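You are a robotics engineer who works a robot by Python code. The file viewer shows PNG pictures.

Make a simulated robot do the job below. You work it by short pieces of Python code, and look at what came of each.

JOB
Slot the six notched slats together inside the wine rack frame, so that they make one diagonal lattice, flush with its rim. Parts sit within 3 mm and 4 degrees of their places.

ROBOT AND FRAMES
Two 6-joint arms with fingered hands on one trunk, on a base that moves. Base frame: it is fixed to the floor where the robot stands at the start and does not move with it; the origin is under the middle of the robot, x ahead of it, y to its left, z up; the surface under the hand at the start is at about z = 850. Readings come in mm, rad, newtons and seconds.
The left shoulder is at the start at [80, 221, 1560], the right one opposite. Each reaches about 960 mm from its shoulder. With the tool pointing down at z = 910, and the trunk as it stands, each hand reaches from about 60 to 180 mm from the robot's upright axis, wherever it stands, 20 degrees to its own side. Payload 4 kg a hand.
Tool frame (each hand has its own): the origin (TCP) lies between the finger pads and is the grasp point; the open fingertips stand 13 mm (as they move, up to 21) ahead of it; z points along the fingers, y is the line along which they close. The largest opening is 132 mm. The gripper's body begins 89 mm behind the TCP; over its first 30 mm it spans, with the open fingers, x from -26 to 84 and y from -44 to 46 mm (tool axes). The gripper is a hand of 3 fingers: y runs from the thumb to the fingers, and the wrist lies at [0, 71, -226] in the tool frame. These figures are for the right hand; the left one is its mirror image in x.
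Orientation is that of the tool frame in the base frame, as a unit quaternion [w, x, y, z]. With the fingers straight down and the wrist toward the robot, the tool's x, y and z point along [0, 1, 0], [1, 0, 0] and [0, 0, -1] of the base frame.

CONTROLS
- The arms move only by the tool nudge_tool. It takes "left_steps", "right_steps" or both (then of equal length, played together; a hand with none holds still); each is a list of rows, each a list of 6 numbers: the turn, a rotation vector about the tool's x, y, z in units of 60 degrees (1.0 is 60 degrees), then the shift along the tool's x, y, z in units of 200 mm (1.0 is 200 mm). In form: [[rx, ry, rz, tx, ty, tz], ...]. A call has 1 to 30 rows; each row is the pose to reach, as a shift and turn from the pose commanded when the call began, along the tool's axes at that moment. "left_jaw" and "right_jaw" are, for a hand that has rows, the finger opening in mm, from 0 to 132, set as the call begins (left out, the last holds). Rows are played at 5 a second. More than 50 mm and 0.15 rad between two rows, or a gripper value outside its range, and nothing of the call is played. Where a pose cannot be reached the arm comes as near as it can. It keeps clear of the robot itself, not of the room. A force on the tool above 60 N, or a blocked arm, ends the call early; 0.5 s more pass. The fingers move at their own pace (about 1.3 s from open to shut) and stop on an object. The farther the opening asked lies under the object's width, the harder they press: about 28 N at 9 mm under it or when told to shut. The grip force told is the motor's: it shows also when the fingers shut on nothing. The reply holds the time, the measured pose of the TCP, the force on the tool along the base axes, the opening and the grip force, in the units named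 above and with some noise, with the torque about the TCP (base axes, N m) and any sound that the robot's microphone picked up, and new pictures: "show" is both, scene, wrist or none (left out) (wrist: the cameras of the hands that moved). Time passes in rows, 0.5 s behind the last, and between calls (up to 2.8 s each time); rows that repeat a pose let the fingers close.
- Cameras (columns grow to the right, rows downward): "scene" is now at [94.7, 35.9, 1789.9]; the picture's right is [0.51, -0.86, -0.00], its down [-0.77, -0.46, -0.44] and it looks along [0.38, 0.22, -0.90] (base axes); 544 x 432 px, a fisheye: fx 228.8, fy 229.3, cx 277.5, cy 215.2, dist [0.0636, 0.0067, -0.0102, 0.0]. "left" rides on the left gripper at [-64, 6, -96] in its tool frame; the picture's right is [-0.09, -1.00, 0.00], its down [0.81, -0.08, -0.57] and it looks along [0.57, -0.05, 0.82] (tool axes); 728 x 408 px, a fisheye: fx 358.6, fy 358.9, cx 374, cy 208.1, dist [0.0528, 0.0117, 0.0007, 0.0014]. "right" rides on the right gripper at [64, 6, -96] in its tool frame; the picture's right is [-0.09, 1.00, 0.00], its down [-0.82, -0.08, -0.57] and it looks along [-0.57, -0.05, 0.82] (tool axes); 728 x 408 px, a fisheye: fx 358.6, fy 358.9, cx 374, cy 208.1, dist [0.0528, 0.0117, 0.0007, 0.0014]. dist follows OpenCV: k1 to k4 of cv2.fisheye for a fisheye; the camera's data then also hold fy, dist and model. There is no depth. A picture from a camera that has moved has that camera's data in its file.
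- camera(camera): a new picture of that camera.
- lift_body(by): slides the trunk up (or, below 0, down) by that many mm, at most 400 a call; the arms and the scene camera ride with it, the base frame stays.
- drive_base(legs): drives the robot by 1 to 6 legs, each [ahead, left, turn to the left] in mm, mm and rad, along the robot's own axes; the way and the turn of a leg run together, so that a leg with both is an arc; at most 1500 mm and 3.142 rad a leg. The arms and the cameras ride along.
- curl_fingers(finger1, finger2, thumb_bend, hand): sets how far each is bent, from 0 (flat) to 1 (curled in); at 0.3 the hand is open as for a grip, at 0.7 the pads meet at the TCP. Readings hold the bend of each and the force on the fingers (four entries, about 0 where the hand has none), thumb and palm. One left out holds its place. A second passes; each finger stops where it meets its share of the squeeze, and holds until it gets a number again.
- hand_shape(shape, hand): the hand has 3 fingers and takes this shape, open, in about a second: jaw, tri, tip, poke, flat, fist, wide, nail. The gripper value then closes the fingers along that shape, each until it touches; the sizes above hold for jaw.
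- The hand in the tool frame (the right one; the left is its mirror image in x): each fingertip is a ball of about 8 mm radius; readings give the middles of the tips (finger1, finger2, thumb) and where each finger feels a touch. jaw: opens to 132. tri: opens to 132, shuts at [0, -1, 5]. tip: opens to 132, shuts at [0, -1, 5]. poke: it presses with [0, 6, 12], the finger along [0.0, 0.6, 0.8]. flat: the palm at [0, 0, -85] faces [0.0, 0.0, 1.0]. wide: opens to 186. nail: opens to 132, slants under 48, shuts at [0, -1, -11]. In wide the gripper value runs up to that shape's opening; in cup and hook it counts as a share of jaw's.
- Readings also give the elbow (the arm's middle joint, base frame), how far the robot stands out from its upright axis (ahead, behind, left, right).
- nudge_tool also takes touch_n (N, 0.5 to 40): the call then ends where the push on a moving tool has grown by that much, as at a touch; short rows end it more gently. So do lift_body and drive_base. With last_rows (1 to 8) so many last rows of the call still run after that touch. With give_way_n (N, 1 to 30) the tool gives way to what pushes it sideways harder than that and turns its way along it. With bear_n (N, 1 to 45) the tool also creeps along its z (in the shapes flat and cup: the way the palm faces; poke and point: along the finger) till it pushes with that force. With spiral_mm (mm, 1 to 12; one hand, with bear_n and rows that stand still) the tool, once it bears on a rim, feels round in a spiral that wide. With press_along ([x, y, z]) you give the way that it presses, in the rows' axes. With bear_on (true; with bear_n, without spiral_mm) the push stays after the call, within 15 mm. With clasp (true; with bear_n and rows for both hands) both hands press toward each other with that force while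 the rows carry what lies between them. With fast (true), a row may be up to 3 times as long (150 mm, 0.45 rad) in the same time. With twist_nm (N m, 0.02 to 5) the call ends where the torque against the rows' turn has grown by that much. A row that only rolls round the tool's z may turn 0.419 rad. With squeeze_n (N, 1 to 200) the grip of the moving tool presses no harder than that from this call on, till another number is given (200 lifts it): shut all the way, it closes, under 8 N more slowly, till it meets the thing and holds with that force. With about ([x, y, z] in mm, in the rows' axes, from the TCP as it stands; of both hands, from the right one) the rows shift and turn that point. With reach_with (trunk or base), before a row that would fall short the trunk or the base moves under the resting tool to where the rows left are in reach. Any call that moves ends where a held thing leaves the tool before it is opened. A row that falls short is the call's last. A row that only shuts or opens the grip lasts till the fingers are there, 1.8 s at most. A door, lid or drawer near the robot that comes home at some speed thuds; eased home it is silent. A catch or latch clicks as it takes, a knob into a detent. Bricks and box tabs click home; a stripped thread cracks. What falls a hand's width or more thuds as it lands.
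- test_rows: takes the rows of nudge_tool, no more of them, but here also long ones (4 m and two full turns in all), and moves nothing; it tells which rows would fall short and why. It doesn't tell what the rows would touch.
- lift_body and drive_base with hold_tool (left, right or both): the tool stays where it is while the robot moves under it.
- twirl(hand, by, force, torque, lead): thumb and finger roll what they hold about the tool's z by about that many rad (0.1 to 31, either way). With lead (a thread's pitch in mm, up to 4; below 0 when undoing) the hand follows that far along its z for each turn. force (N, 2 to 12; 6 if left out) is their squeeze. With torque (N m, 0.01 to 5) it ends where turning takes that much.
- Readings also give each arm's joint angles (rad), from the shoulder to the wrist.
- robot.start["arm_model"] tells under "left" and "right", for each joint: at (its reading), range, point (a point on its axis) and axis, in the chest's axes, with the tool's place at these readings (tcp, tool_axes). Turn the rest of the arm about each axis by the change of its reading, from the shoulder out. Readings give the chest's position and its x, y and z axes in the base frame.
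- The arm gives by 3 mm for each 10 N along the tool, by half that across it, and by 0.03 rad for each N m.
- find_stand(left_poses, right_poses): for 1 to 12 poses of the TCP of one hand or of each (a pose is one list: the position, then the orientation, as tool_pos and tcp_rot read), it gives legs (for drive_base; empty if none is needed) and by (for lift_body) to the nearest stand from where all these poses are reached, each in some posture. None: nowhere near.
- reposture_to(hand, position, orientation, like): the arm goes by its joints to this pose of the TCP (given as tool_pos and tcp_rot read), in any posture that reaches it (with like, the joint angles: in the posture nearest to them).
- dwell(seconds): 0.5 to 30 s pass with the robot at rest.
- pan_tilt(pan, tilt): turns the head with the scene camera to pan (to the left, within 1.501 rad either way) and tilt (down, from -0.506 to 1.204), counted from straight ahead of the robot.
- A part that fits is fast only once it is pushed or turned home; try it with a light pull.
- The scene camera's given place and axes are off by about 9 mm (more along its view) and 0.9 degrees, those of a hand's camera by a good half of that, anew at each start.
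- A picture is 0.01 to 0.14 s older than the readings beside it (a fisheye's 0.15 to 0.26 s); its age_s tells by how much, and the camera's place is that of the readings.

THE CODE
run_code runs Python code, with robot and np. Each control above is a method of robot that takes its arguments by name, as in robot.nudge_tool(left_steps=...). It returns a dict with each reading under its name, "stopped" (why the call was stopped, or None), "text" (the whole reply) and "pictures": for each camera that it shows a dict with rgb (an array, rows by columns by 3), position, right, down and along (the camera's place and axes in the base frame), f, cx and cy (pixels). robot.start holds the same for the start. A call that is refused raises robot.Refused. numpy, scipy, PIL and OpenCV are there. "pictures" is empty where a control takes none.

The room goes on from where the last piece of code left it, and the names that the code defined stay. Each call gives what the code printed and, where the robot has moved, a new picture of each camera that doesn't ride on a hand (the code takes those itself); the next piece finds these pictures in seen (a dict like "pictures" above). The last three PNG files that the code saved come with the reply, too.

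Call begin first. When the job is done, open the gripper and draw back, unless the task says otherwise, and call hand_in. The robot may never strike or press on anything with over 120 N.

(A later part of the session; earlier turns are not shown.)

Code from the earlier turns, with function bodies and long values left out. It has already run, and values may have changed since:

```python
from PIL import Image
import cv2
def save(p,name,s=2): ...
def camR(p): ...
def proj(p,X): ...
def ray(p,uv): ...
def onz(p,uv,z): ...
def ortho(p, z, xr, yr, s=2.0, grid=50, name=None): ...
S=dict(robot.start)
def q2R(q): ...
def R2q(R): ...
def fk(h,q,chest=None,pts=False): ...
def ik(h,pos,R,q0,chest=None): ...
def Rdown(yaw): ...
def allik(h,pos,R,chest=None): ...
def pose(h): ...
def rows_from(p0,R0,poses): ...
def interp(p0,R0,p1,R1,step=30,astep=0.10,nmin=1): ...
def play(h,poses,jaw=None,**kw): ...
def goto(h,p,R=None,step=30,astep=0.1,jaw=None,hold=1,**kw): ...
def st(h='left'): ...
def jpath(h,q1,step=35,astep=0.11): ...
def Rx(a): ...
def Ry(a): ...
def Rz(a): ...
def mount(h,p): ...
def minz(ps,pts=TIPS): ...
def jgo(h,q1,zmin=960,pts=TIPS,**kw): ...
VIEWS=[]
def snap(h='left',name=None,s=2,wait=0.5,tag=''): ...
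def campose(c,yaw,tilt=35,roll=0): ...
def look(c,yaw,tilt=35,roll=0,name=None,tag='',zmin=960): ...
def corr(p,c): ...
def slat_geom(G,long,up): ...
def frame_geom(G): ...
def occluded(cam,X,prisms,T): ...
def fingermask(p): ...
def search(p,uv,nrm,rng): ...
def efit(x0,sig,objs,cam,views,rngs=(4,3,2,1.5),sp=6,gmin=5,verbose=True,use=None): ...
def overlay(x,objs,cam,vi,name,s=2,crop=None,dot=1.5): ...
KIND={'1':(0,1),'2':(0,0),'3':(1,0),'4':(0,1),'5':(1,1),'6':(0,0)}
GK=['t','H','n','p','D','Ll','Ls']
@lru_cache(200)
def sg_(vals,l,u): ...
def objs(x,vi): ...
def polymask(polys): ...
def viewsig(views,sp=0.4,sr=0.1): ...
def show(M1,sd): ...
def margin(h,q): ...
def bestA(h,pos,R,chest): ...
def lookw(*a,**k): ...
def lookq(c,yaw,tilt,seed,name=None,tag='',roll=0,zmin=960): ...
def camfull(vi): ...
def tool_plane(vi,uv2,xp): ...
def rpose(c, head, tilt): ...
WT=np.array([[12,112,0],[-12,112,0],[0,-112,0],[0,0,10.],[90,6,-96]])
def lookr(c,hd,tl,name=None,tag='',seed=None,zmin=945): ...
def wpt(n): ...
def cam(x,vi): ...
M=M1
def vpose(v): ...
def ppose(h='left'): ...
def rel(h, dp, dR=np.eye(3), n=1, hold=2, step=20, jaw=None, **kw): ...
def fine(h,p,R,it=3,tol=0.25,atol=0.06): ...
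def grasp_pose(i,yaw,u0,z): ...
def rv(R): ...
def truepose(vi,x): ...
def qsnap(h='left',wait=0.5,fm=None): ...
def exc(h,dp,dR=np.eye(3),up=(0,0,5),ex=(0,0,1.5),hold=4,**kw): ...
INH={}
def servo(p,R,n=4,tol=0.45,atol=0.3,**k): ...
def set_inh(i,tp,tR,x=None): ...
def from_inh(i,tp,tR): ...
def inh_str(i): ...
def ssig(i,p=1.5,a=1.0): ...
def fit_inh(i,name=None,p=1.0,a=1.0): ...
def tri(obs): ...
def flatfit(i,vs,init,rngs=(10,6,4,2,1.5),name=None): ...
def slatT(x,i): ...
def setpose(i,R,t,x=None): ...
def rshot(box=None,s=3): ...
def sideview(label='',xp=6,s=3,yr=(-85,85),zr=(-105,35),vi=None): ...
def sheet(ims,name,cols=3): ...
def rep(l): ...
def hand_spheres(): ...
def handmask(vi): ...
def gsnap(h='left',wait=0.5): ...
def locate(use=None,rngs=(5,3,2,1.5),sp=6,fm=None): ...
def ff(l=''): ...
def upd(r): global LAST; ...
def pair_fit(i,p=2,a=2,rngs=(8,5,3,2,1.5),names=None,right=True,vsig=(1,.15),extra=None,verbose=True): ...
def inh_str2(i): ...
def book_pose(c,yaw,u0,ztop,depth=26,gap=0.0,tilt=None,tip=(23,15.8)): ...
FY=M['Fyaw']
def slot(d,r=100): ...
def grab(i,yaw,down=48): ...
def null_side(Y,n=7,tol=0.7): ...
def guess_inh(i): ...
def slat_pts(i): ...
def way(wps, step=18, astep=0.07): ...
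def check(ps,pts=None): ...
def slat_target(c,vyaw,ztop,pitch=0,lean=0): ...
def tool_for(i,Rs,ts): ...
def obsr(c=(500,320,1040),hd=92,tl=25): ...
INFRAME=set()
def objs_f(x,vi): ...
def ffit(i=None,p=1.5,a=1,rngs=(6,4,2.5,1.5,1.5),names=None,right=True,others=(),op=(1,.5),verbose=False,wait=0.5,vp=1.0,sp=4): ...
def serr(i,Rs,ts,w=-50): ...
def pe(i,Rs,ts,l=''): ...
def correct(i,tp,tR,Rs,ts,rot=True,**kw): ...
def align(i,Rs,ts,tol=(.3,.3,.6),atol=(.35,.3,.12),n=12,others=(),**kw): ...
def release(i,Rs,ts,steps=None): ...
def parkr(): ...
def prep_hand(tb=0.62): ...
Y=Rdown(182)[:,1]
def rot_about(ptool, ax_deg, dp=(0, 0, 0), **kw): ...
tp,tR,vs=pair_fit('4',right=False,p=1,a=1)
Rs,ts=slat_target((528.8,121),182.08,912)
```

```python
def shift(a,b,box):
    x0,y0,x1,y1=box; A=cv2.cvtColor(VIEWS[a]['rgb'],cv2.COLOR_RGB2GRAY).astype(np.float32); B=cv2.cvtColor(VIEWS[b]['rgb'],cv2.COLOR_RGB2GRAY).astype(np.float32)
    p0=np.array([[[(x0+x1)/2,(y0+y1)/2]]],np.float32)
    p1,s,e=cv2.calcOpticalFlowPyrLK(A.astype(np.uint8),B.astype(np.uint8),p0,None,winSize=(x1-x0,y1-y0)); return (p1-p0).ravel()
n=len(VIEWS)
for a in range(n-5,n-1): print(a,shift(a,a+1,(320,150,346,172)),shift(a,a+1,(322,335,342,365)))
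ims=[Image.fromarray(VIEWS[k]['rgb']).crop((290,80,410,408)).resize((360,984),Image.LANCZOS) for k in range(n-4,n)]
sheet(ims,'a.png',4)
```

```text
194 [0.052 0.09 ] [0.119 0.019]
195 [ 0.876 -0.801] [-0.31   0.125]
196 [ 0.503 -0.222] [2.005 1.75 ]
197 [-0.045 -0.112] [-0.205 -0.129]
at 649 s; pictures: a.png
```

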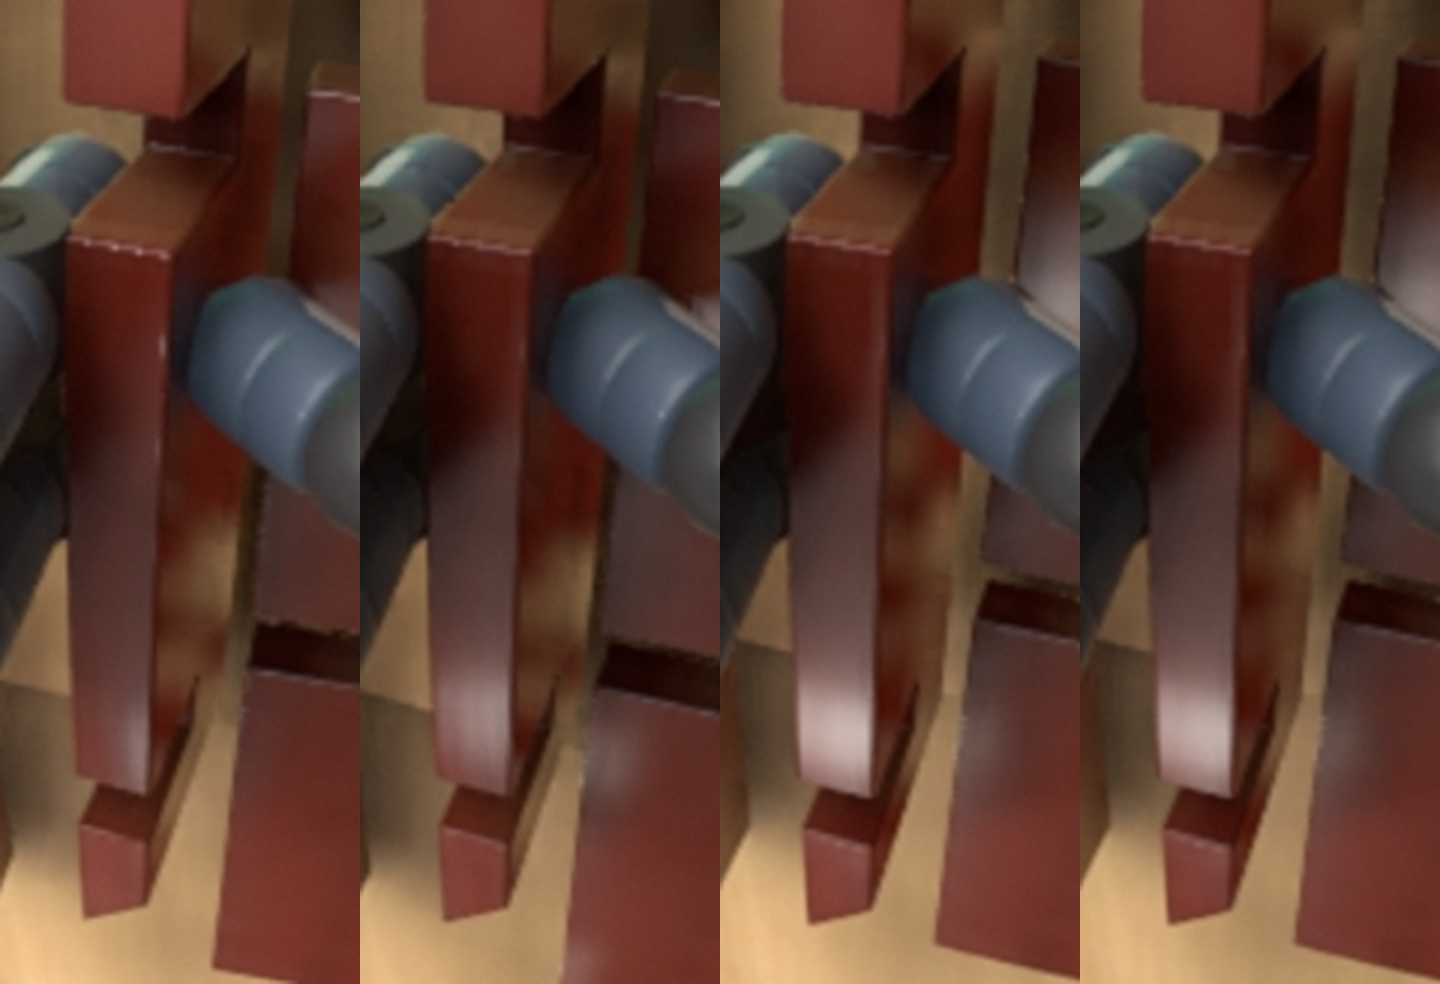

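```python
rel('left',[0,0,60],step=10,touch_n=4); ff()
p,R=pose('left'); T=13.8
tp,tR=tool_for('4',*slat_target(slot(47,94),225+FY,985))
ps=way([(p+[0,60,15],185,T),((540,450,1000),215,T),(tp+[0,0,15],227.1,T),(tp,227.1,T)])
if check(ps,slat_pts('4')):
    play('left',ps+[ps[-1]]); st(); ff()
    obsr((500,340,1050),92,24); st('right')
    ffit('4',p=2,a=2,rngs=(10,6,4,2.5,1.5),names=['a.png','b.png'],verbose=True); print(inh_str2('4'))
```

```text
F [0.04, 0.28, -0.73] fing [3.6, 4.2, 0.0, 0.1, 7.7, 0.0] tips [[-11.8, 18.1, 16.2], [11.5, 17.2, 14.9], [0.6, -4.7, 1.9]] bend [0.59, 0.6, 0.74] touch [[-11.9, 16.0, -5.2], [11.2, 16.4, -6.1], [0.0, 1.6, 3.6]]
ik worst 0.0 margin 0.23 q end [ 0.27  0.41  0.    1.57 -0.23 -1.59 -2.64] minz 926 x range 433..667
left t=662 pos [582.7 678.9 975.3] yaw -132.90 z [-0.167 -0.18  -0.97 ] F [0.2, 0.2, -1.5] T [-0.04, -0.01, 0.01] open 14.2 grip 7.4 q [ 0.26  0.4   0.    1.6  -0.23 -1.6  -2.64]
 F [0.19, -0.1, -1.05] fing [3.6, 4.2, 0.1, 0.0, 7.8, 0.0] tips [[-11.8, 18.1, 16.2], [11.5, 17.2, 14.9], [0.6, -4.7, 1.9]] bend [0.59, 0.6, 0.74] touch [[-11.4, 12.3, 12.8], [11.2, 16.1, -6.3], [-0.4, 0.8, 3.4]]
4.1371427869631514e-13
right t=667 pos [506.5 440.9 985.4] yaw -178.41 z [-0.013  0.408 -0.913] F [0.1, 0.3, -0.6] T [-0.03, 0.01, -0.02] open 186.2 grip 0.1 q [-0.61  0.2   0.    1.83 -0.1  -1.24 -2.41]
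n 1330 median|r| 0.24 frac>1: 0.03
inhand t=[-25.7    9.9   -7.84] rot=[12.8   2.83 -1.01]
at 668 s; pictures: scene, a.png, b.png
```

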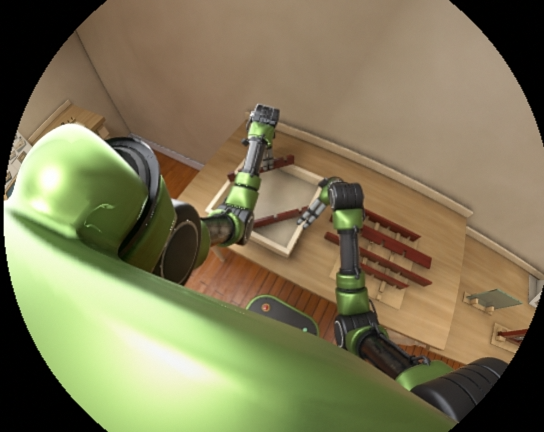

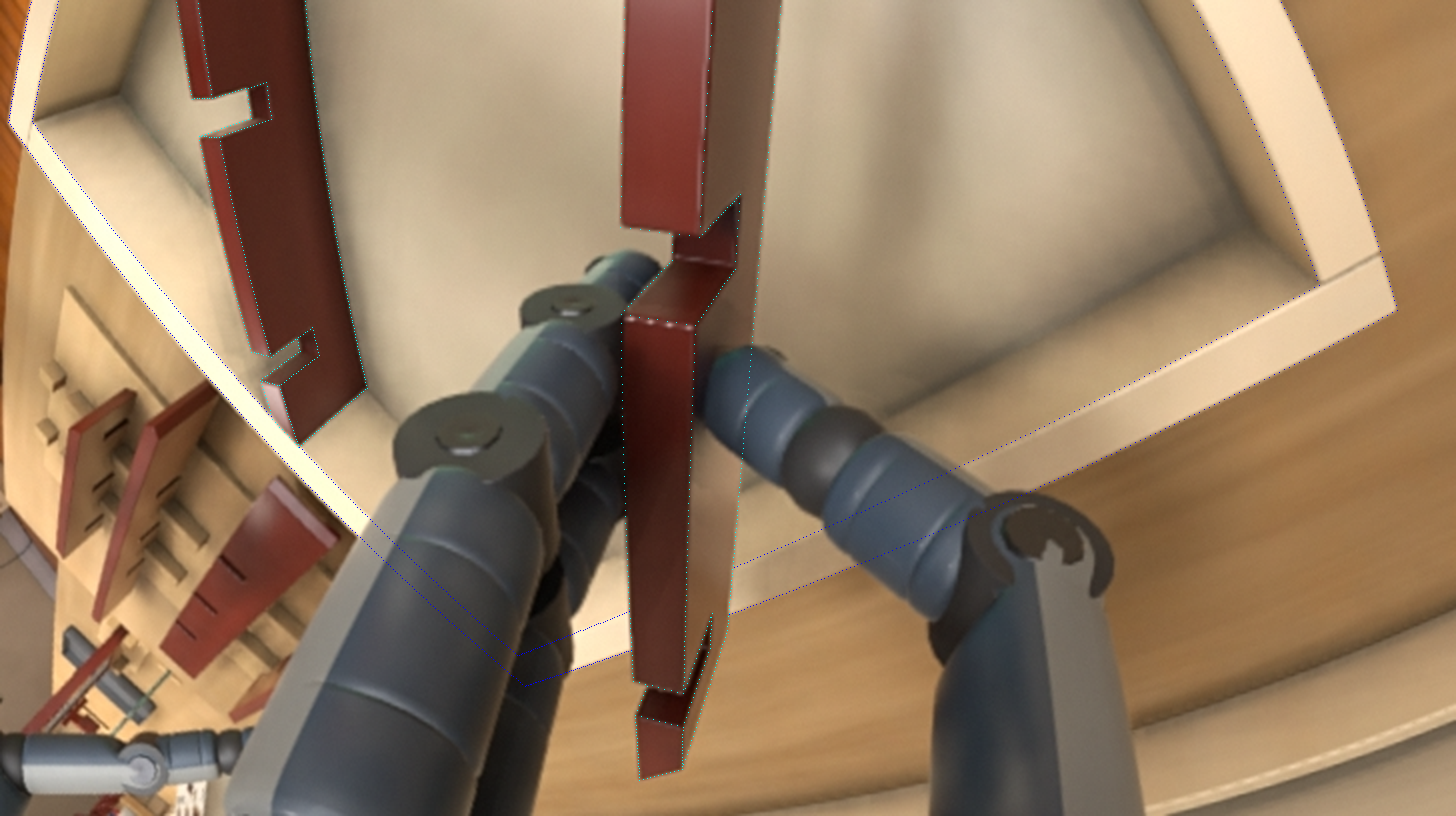

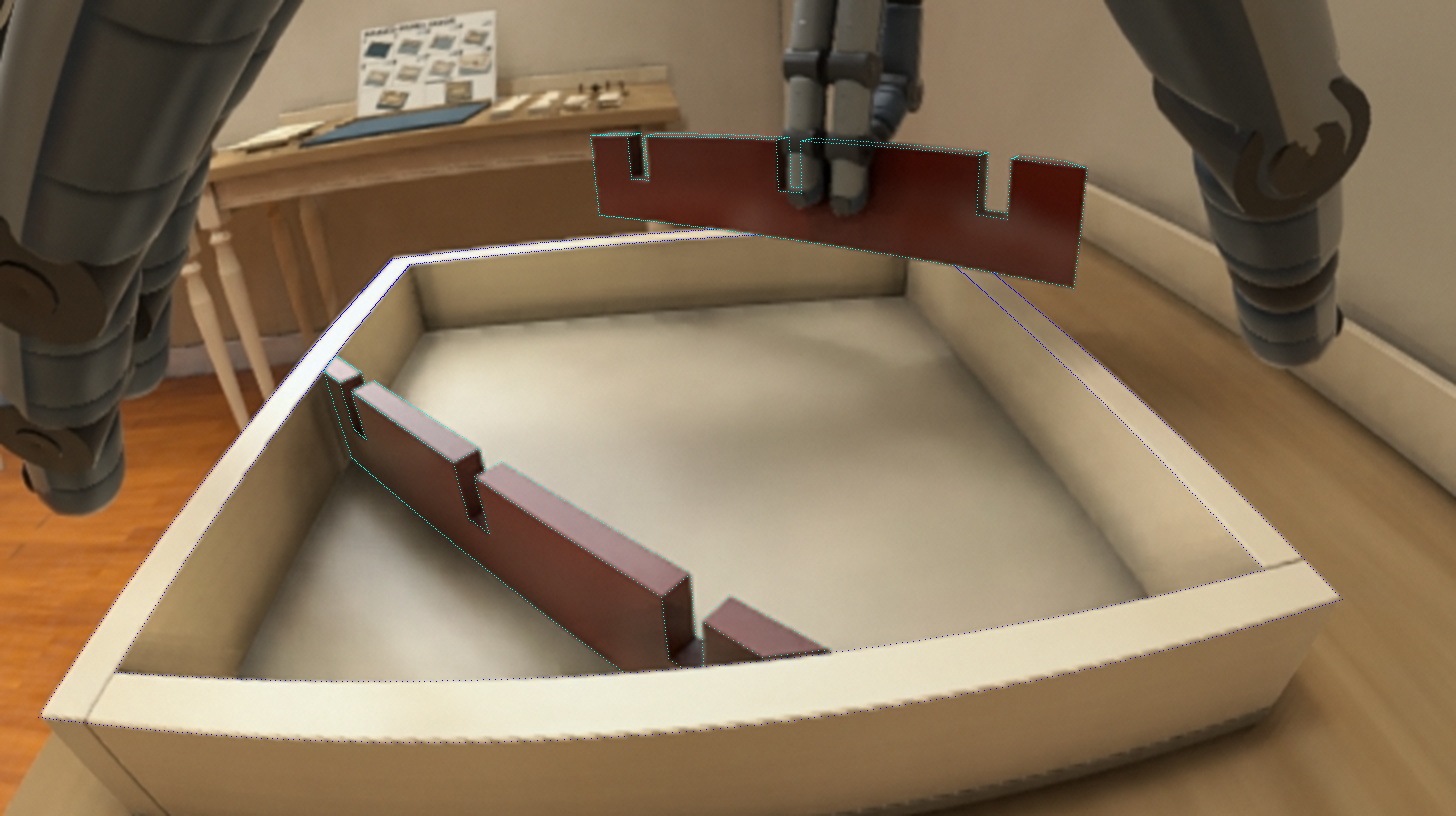

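```python
def lower_short(i,d,vy,r=100,du=0):
    U=Rz(vy-90)[:2,0]
    align(i,*slat_target(slot(d,94),vy,972),tol=(1,1,1.5),atol=(.4,.4,.4),n=4)
    rr=rel('left',[0,0,-58],step=8,touch_n=3); ff()
    if rr['stopped']: return
    align(i,*slat_target(slot(d,r-.4)+U*du,vy,911),tol=(.6,.6,.8),atol=(.4,.45,.13),n=7,touch_n=3)
    Rs,ts=slat_target(slot(d,r)+U*du,vy,908.8)
    setdown(i,Rs,ts)
    return Rs,ts
def setdown(i,Rs,ts,tol=.3):
    for k in range(10):
        tp,tR,vs=ffit(i); d,a=pe(i,Rs,ts)
        upd(robot.dwell(seconds=1)); F=S['left_mean force']; print(F)
        if d[2]<0.3 and F[2]>-0.5:
            if np.abs(d[:2]).max()<tol: break
            rel('left',Rs@[-d[0],-d[1],0.4 if F[2]>.5 else 0],hold=3)
        else: rel('left',Rs@[-d[0],-d[1],-min(1.0,max(d[2],.5))],hold=3)
Rs,ts=lower_short('4',47,225+FY,99.75,-0.15)
```

```text
al 4 du -1.31 dv 0.72 dz 13.93 | lean 1.30 pitch 2.67 yaw 1.41
al 4 du 0.30 dv 0.54 dz -0.18 | lean 0.15 pitch 0.05 yaw 0.42
al 4 du -0.53 dv 0.54 dz -0.44 | lean 0.14 pitch 0.07 yaw -0.05
 F [0.19, 0.24, -1.2] fing [3.7, 4.2, 0.1, 0.0, 7.7, 0.1] tips [[-11.8, 18.1, 16.2], [12.0, 17.0, 15.7], [0.6, -4.7, 1.9]] bend [0.59, 0.6, 0.74] touch [[-11.4, 11.9, 13.2], [11.3, 15.3, -5.7], [0.1, 1.5, 2.9]]
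al 4 du 0.17 dv 6.02 dz 2.74 | lean -0.07 pitch 0.15 yaw 0.00
al 4 du -0.64 dv 0.31 dz -0.12 | lean 0.15 pitch 0.16 yaw -0.15
al 4 du 0.60 dv 0.18 dz -0.02 | lean -0.55 pitch -0.11 yaw 0.02
al 4 du 0.49 dv -0.86 dz 0.69 | lean 0.06 pitch -0.23 yaw -0.03
al 4 du 0.03 dv 0.16 dz -0.77 | lean 0.02 pitch -0.21 yaw 0.00
 4 du -0.01 dv 0.52 dz 1.45 | lean 0.05 pitch -0.21 yaw -0.01
[-0.22, -0.01, -0.73]
 4 du 0.14 dv 0.11 dz 1.05 | lean 0.08 pitch -0.23 yaw -0.01
[0.09, 0.35, -0.92]
 4 du -1.04 dv 0.25 dz -0.29 | lean 0.23 pitch -0.01 yaw -0.14
[0.16, 0.23, -0.96]
 4 du 0.27 dv -0.54 dz -0.49 | lean 0.08 pitch -0.02 yaw -0.05
[-0.06, -0.26, -0.14]
 4 du -0.37 dv 0.60 dz -0.22 | lean -0.16 pitch -0.02 yaw -0.00
[-0.01, 0.42, 0.43]
 4 du 0.74 dv -0.26 dz -0.49 | lean -0.03 pitch -0.01 yaw 0.06
[0.31, -0.66, 0.5]
 4 du -0.04 dv 0.06 dz -0.59 | lean -0.33 pitch -0.01 yaw 0.08
[0.15, 0.48, 0.64]
at 698 s; pictures: scene
```

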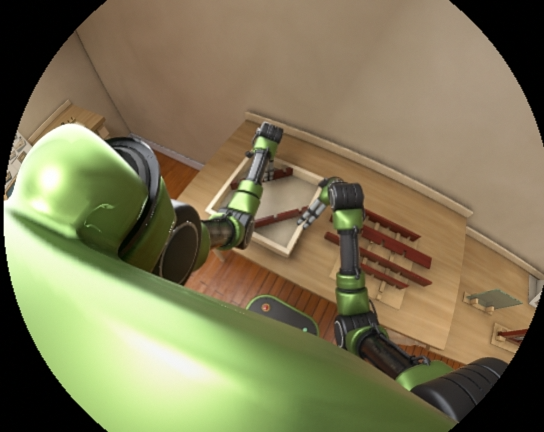

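```python
def release(i,Rs,ts,yaw,lift=60):
    Y=Rdown(yaw)[:,1]; b=S['left_bend'][2]
    upd(robot.curl_fingers(thumb_bend=float(round(b-0.035,3)),hand='left')); ff('r1')
    INH.pop(i,None); INFRAME.add(i); ffit(i,p=1,a=.5); pe(i,Rs,ts)
    upd(robot.curl_fingers(thumb_bend=float(round(b-0.075,3)),hand='left'))
    rel('left',Y*2.5,step=2); ffit(i,p=1,a=.5); pe(i,Rs,ts)
    upd(robot.curl_fingers(thumb_bend=0.61,hand='left'))
    rel('left',Y*3,step=2)
    rel('left',[0,0,lift],step=10,touch_n=3); ffit(i,p=1,a=.5,names=['a.png','b.png']); pe(i,Rs,ts)
release('4',Rs,ts,227.1)
```

```text
r1 F [-0.27, -0.32, 0.07] fing [0.2, 0.4, 0.0, 0.1, 0.1, 0.0] tips [[-11.8, 18.1, 16.2], [11.9, 17.1, 15.8], [0.0, -10.3, 3.5]] bend [0.59, 0.59, 0.69] touch [None, [11.5, 13.5, -7.2], None]
 4 du -0.03 dv 0.15 dz -0.39 | lean 1.24 pitch -0.04 yaw 0.16
 4 du 0.09 dv 0.41 dz -0.38 | lean 0.57 pitch 0.04 yaw -0.01
 4 du 0.03 dv 0.29 dz -0.50 | lean 0.03 pitch -0.02 yaw 0.11
at 708 s; pictures: scene, a.png, b.png
```

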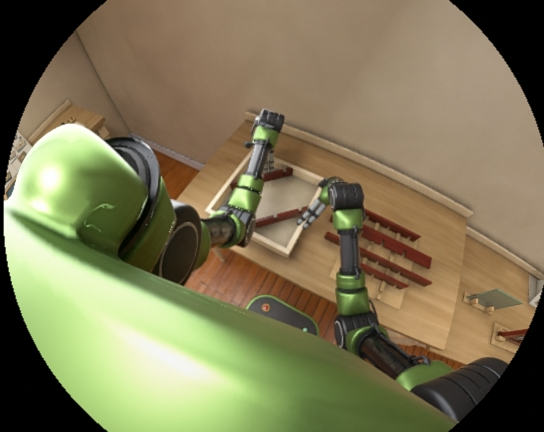

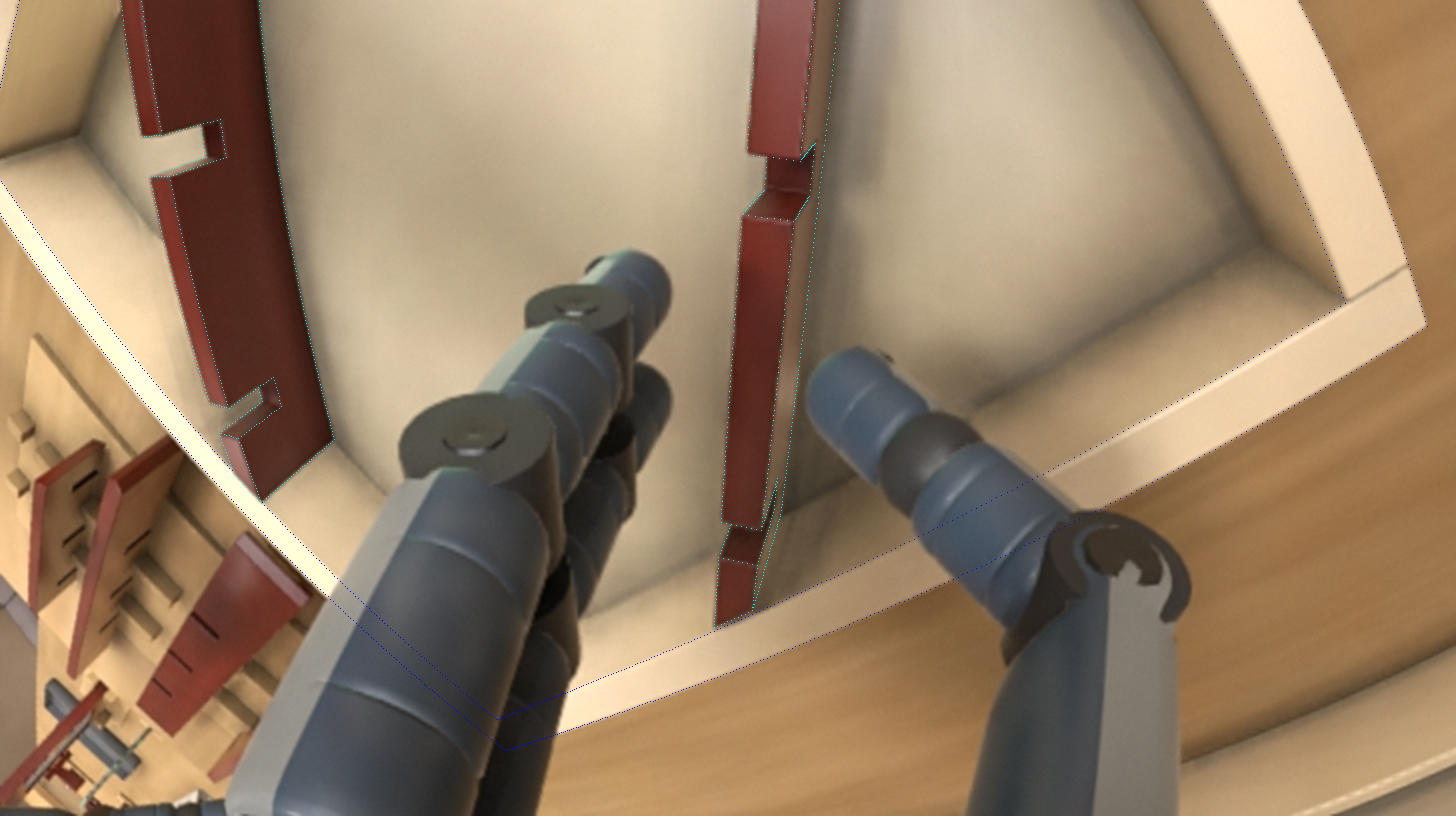

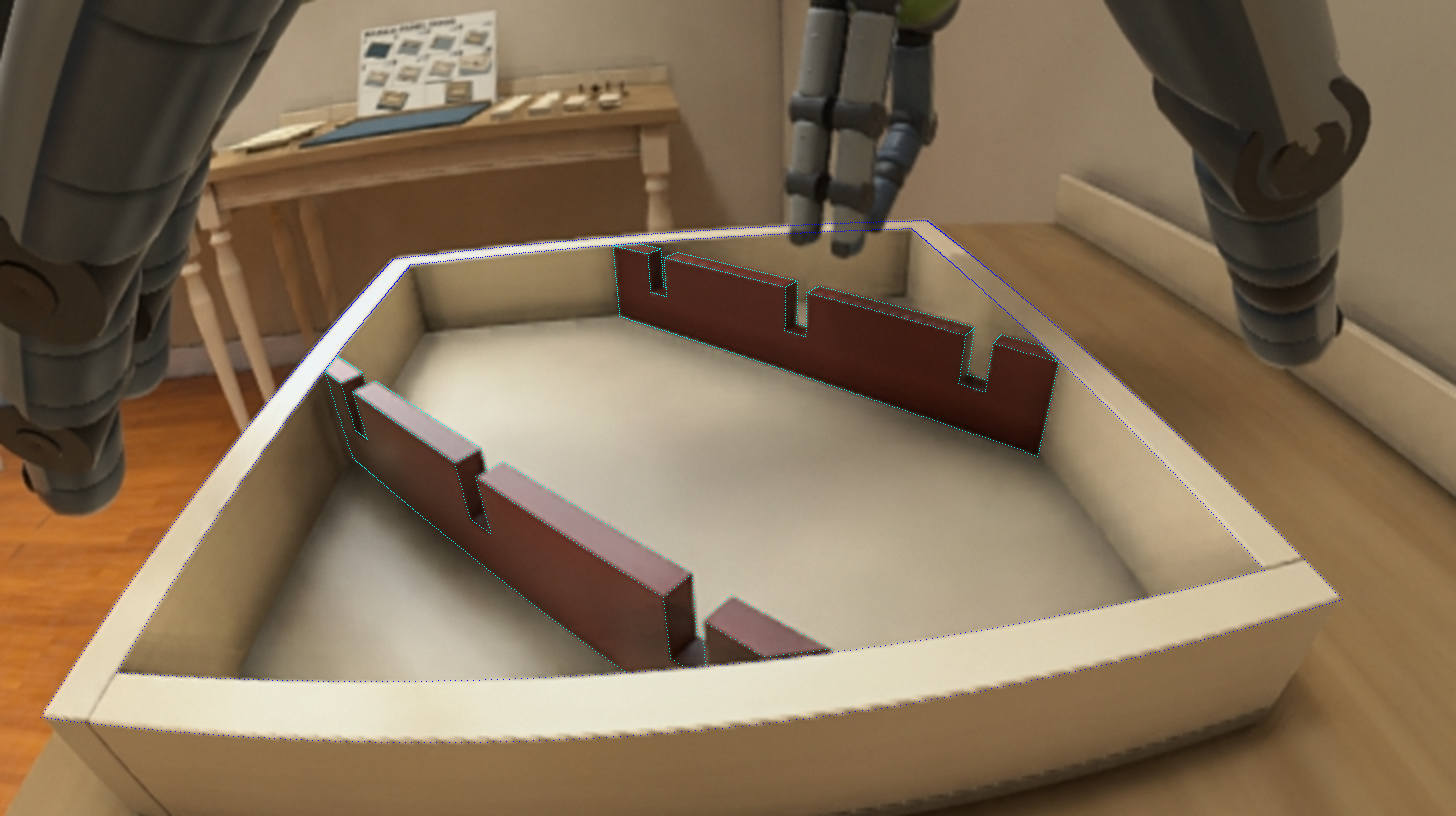

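```python
jgo('right',[-0.1,0.1,0,2.0,-0.05,-1.3,-2.35],zmin=940,pts=WT); jgo('right',[0.4,0.25,0,2.05,0.3,-1.4,-2.6],zmin=960,pts=WT); st('right')
rel('left',[0,0,70]); prep_hand(0.4)
upd(robot.drive_base(legs=[[0,-110,0]]))
goto('left',(540,350,1020),Rdown(195))
def tip_pose(xz,y,T,tip):
    R=Rdown(182.1)@Rx(-T); return np.array([xz[0]-(y-130)*np.tan(np.radians(2.1)),y,xz[1]])-R@np.array([0,*tip]),R
f=np.array(S['left_fingertips']); TIP=(f[:2,1].mean(),f[:2,2].mean()); print(TIP)
p,R=tip_pose((522,935),130,-18,TIP); print(ik('left',p,R,S['left_joint angles']),ik('left',*tip_pose((530,867),130,-18,TIP),S['left_joint angles']))
goto('left',p+[0,0,40],R); goto('left',p,R); st()
lookr((575,-150,1010),84,32,tag='hand',seed=[0.4,0.4,0,1.7,0.9,-1.5,-2.8],zmin=930); st('right')
def objs(x,vi):
    O={}
    for i in '123456': O[i]=(*sg_(tuple(x[k] for k in GK),*KIND[i]),slatT(x,i))
    O['F']=(*frame_geom(x),(Rz(x['Fyaw']),np.array([x['Fx'],x['Fy'],x['Fz']])))
    return O
tp,tR,vs=pair_fit('5',p=1.5,a=.5,names=['a.png','b.png'])
```

```text
right t=712 pos [ 602.6   -2.9 1102.1] yaw 144.34 z [ 0.374  0.459 -0.806] F [0.1, -0.4, 0.0] T [-0.02, 0.02, -0.02] open 186.2 grip 0.1 q [ 0.4   0.25  0.    2.05  0.3  -1.4  -2.6 ]
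[[-11.8, 25.9, 16.0], [12.5, 27.8, 17.2], [0.0, 22.4, 1.4]] [[-11.5, 9.6, 14.2], [11.9, 7.5, 15.1], [-0.7, -50.0, 5.7]]
[[-11.9, 25.9, 16.2], [11.6, 25.6, 14.9], [-0.3, 23.7, 1.1]] [[-11.6, 15.9, 15.6], [12.1, 15.0, 15.3], [0.5, -50.7, 5.5]]
(np.float64(15.45), np.float64(15.45))
(array([-0.758,  0.17 ,  0.   ,  1.726, -0.717, -1.167, -2.314]), np.float64(9.993555768858262e-13)) (array([-0.746,  0.164,  0.   ,  1.534, -0.781, -1.013, -2.172]), np.float64(3.995977500853326e-13))
left t=731 pos [532.7 130.7 954.7] yaw -177.78 z [ 0.307  0.012 -0.952] F [-0.1, 0.3, 1.2] T [0.0, -0.02, 0.01] open 60.8 grip 0.0 q [-0.76  0.16  0.    1.74 -0.72 -1.18 -2.31]
no ik (575, -150, 1010) 84 [ 0.271  0.21   0.     1.734  0.494 -1.276 -3.002] 28.887124305390092
right t=731 pos [ 602.5 -112.6 1100.7] yaw 144.34 z [ 0.374  0.459 -0.806] F [0.6, -0.6, 0.5] T [-0.02, 0.03, 0.01] open 186.2 grip 0.1 q [ 0.4   0.25  0.    2.05  0.3  -1.4  -2.6 ]
n 981 median|r| 0.20 frac>1: 0.03
5 {'5x': '539.08±0.12', '5y': '129.86±0.22', '5z': '876.67±0.29', '5yaw': '2.35±0.06', '5lean': '0.38±0.35', '5pitch': '-0.00±0.09'}
at 731 s; pictures: scene, a.png, b.png
```

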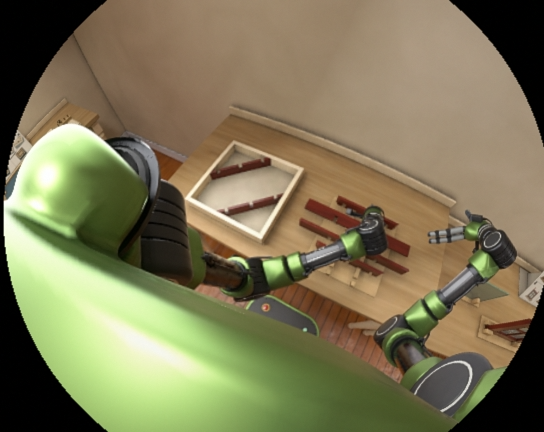

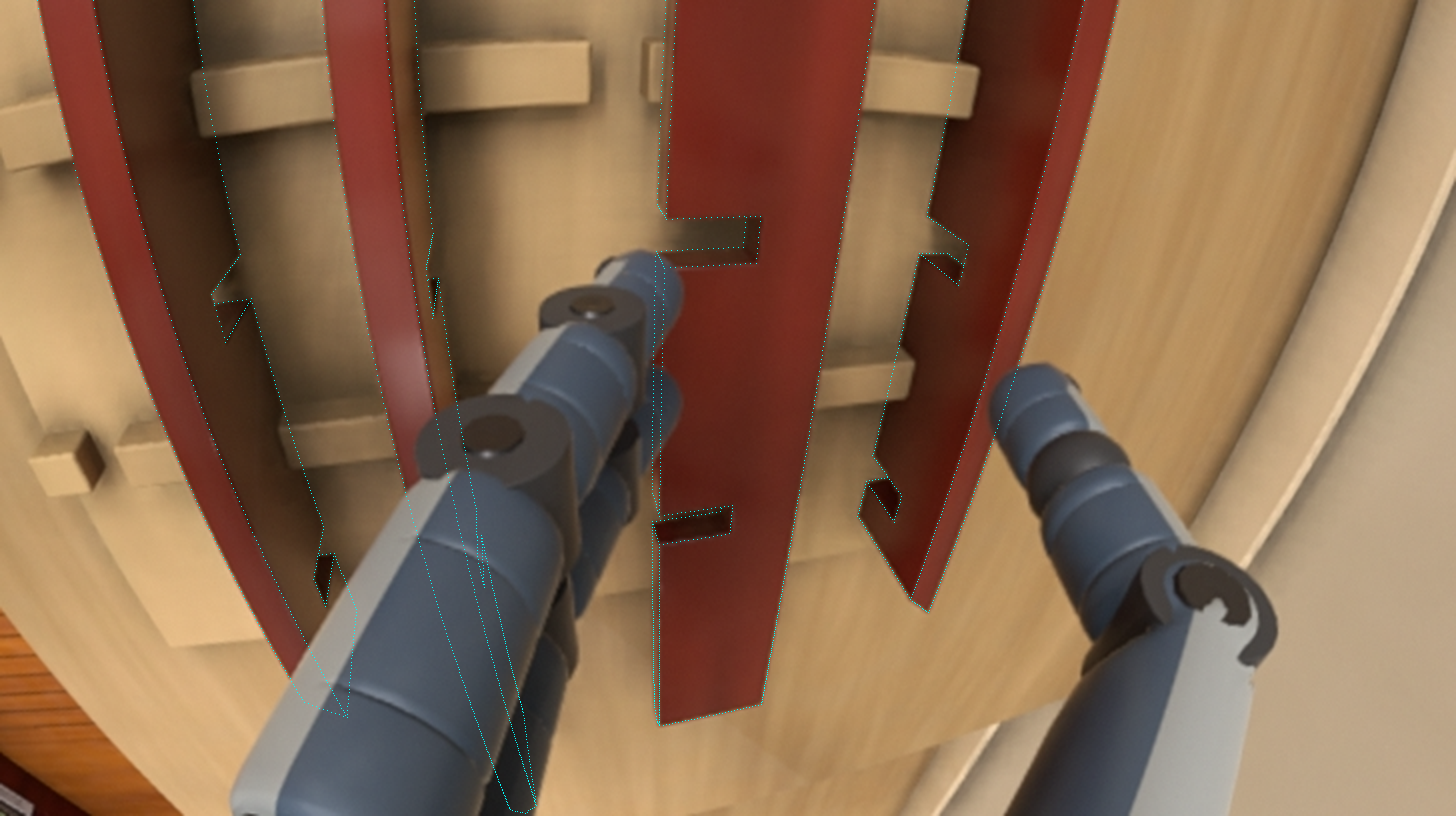

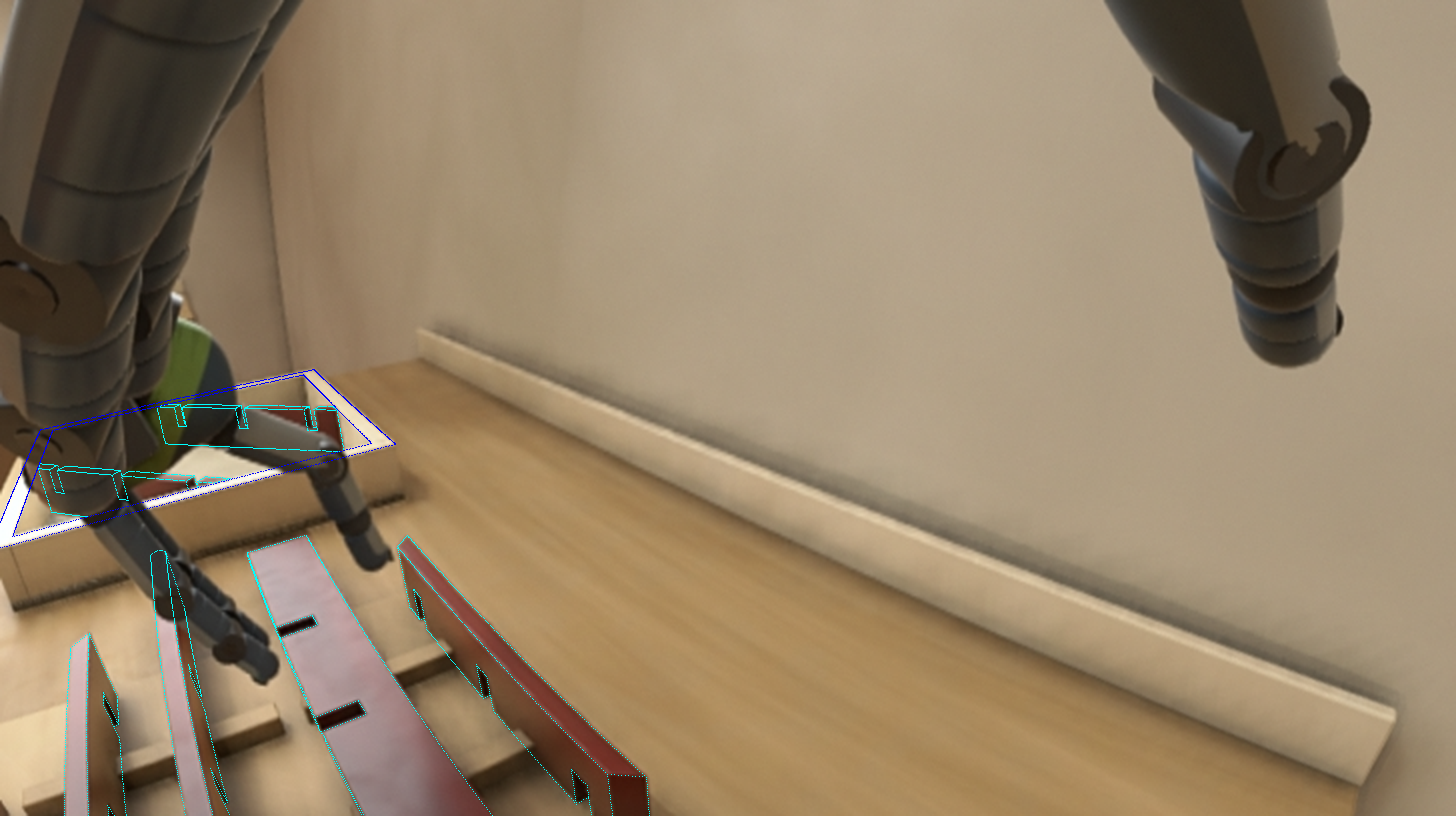

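```python
lookr((545,-140,1000),74,30,tag='hand',seed=[0.4,0.4,0,1.7,0.9,-1.5,-2.8],zmin=930); st('right')
upd(robot.curl_fingers(thumb_bend=0.36,hand='left'))
p,R=tip_pose((526,895),130,-18,TIP)
goto('left',p,R,step=10,touch_n=3); servo(p,R,tol=.7,atol=.6,n=2)
r=rel('left',[0,0,-31],step=2,touch_n=2); ff()
def tipw():
    pt,Rt,vi,Mx=locate(use=lambda n,v:n!='5'); f=np.array(S['left_fingertips']); w=pt+f@Rt.T; print('tips world',np.round(w,1).tolist()); return w
tipw(); rshot(s=2).save('a.png')
```

```text
view 239 hand [ 549.2 -137.3  999.2]
right t=734 pos [583.1 -40.  948.1] yaw 163.81 z [ 0.137  0.484 -0.864] F [0.0, 0.4, 0.0] T [0.03, 0.0, 0.0] open 186.2 grip 0.0 q [ 0.27  0.12  0.    1.78  0.42 -1.17 -2.95]
servo [-0.33  0.78 -0.02] [-0.24  0.05  0.35]
servo [0.05 0.27 0.47] [-0.25  0.03  0.34]
STOPPED: stopped in row 17 (left hand): the force on the tool changed by as much as was asked; the commanded pose now l
 F [0.08, 0.09, 0.19] fing [0.0, 0.0, 0.0, 0.1, 0.0, 0.0] tips [[-11.9, 14.9, 16.8], [12.1, 15.0, 15.3], [-0.1, -64.9, 3.9]] bend [0.6, 0.61, 0.35] touch None
tips world [[526.7, 142.0, 864.3], [526.9, 118.0, 865.6], [598.8, 132.2, 901.4]]
at 745 s; pictures: scene, a.png
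```

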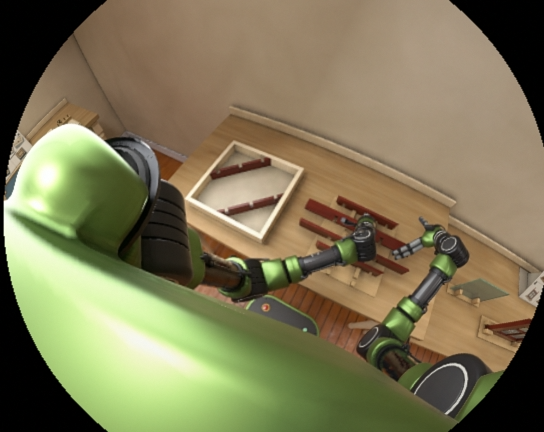

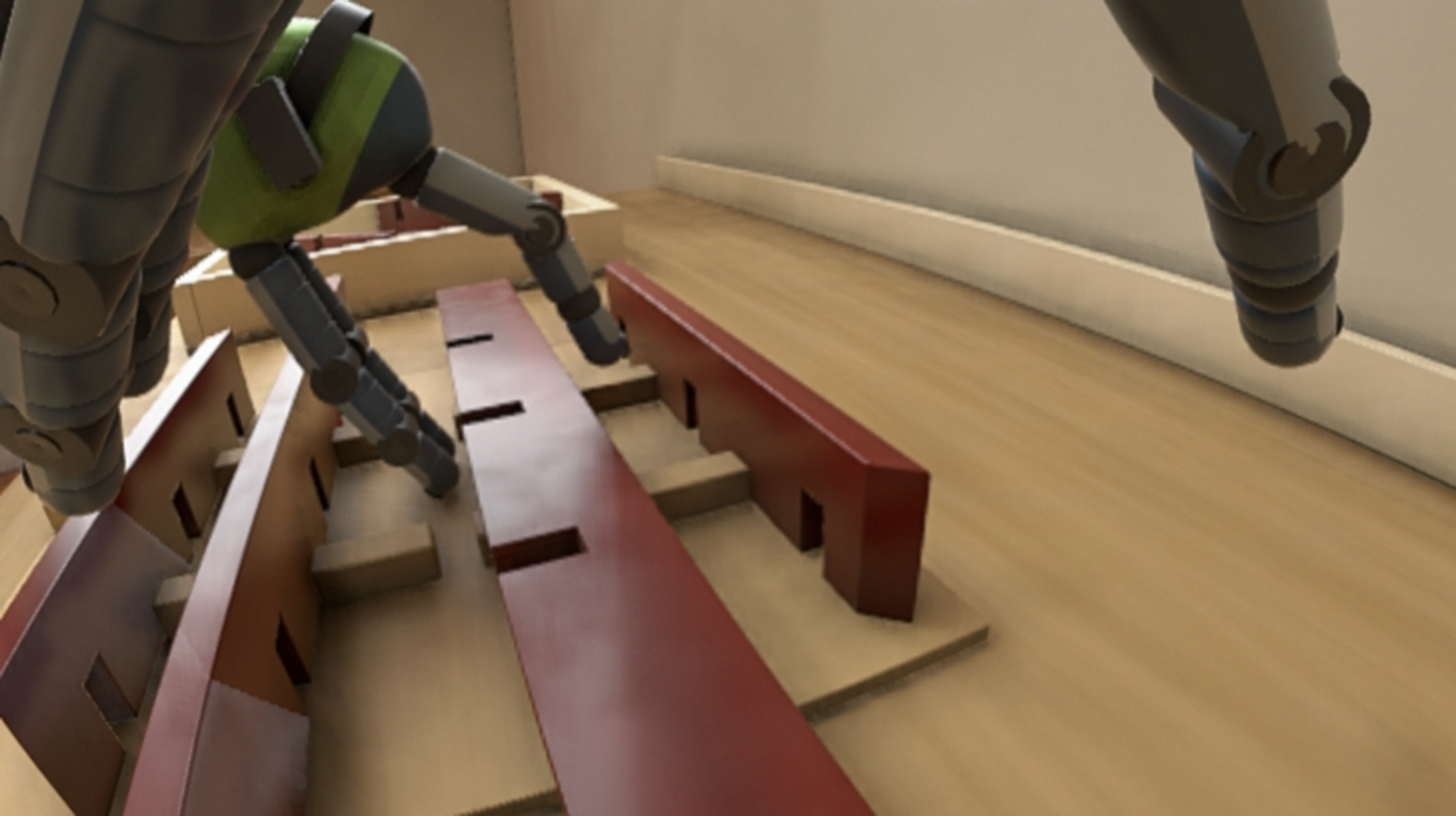

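```python
XD=Rz(2.1)[:,0]
def step5(dx,dz,lean_guess=None,names=None):
    r=rel('left',XD*dx+[0,0,dz],step=1.5,touch_n=7); upd(robot.dwell(seconds=.8))
    if lean_guess is not None: guess5(lean_guess)
    tp,tR,vs=pair_fit('5',p=2,a=3,names=names,verbose=False,rngs=(10,6,4,2.5,1.5))
    w=tp+np.array(S['left_fingertips'])@tR.T
    R,t=slatT(M,'5'); C=t+R@[0,-6,-49.5]; Pp=t+R@[0,-6,0]
    print('F',S['left_mean force'],'fing',S['left_finger forces'][:2],'tip',np.round(w[:2].mean(0),1),'lean %.1f yaw %.2f pitch %.2f'%(M['5lean'],M['5yaw'],M['5pitch']),'P',np.round(Pp,1),'C',np.round(C,1))
def guess5(th):
    c,s=np.cos(np.radians(th)),np.sin(np.radians(th)); E=np.array([577.2,130,871.3]); sl=min(13.2*c,12) if th<65 else min((13.2-12*s)/max(c,1e-3),14)
    if th<20: sl=11.5
    Pp=E+(49.5-sl)*(-c*XD+[0,0,s]); R=Rz(2.1-90)@Rx(90-th); setpose('5',R,Pp-R@[0,-6,0])
step5(4.5,0.5)
step5(1.5,0.3)
step5(1.5,2.5)
step5(1.2,3,names=['a.png','b.png'])
```

```text
F [-0.15, -0.7, -0.09] fing [0.0, 0.0] tip [531.5 129.9 865.6] lean 1.2 yaw 2.33 pitch 0.11 P [539.2 129.9 871. ] C [588.6 132.  872.1]
F [-0.32, -0.05, -0.11] fing [0.0, 0.0] tip [532.8 130.5 865.8] lean 1.3 yaw 2.32 pitch 0.10 P [539.1 129.9 871. ] C [588.6 131.9 872.1]
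F [-0.23, 0.14, -0.31] fing [0.2, 0.4] tip [534.1 131.2 868.8] lean 1.5 yaw 2.56 pitch 0.14 P [541.4 129.9 870.9] C [590.8 132.1 872.2]
F [-0.27, 0.08, -0.17] fing [0.3, 0.3] tip [534.7 131.3 872.1] lean 1.3 yaw 2.46 pitch 0.08 P [542.4 130.  871.1] C [591.9 132.1 872.2]
at 755 s; pictures: scene, a.png, b.png
```

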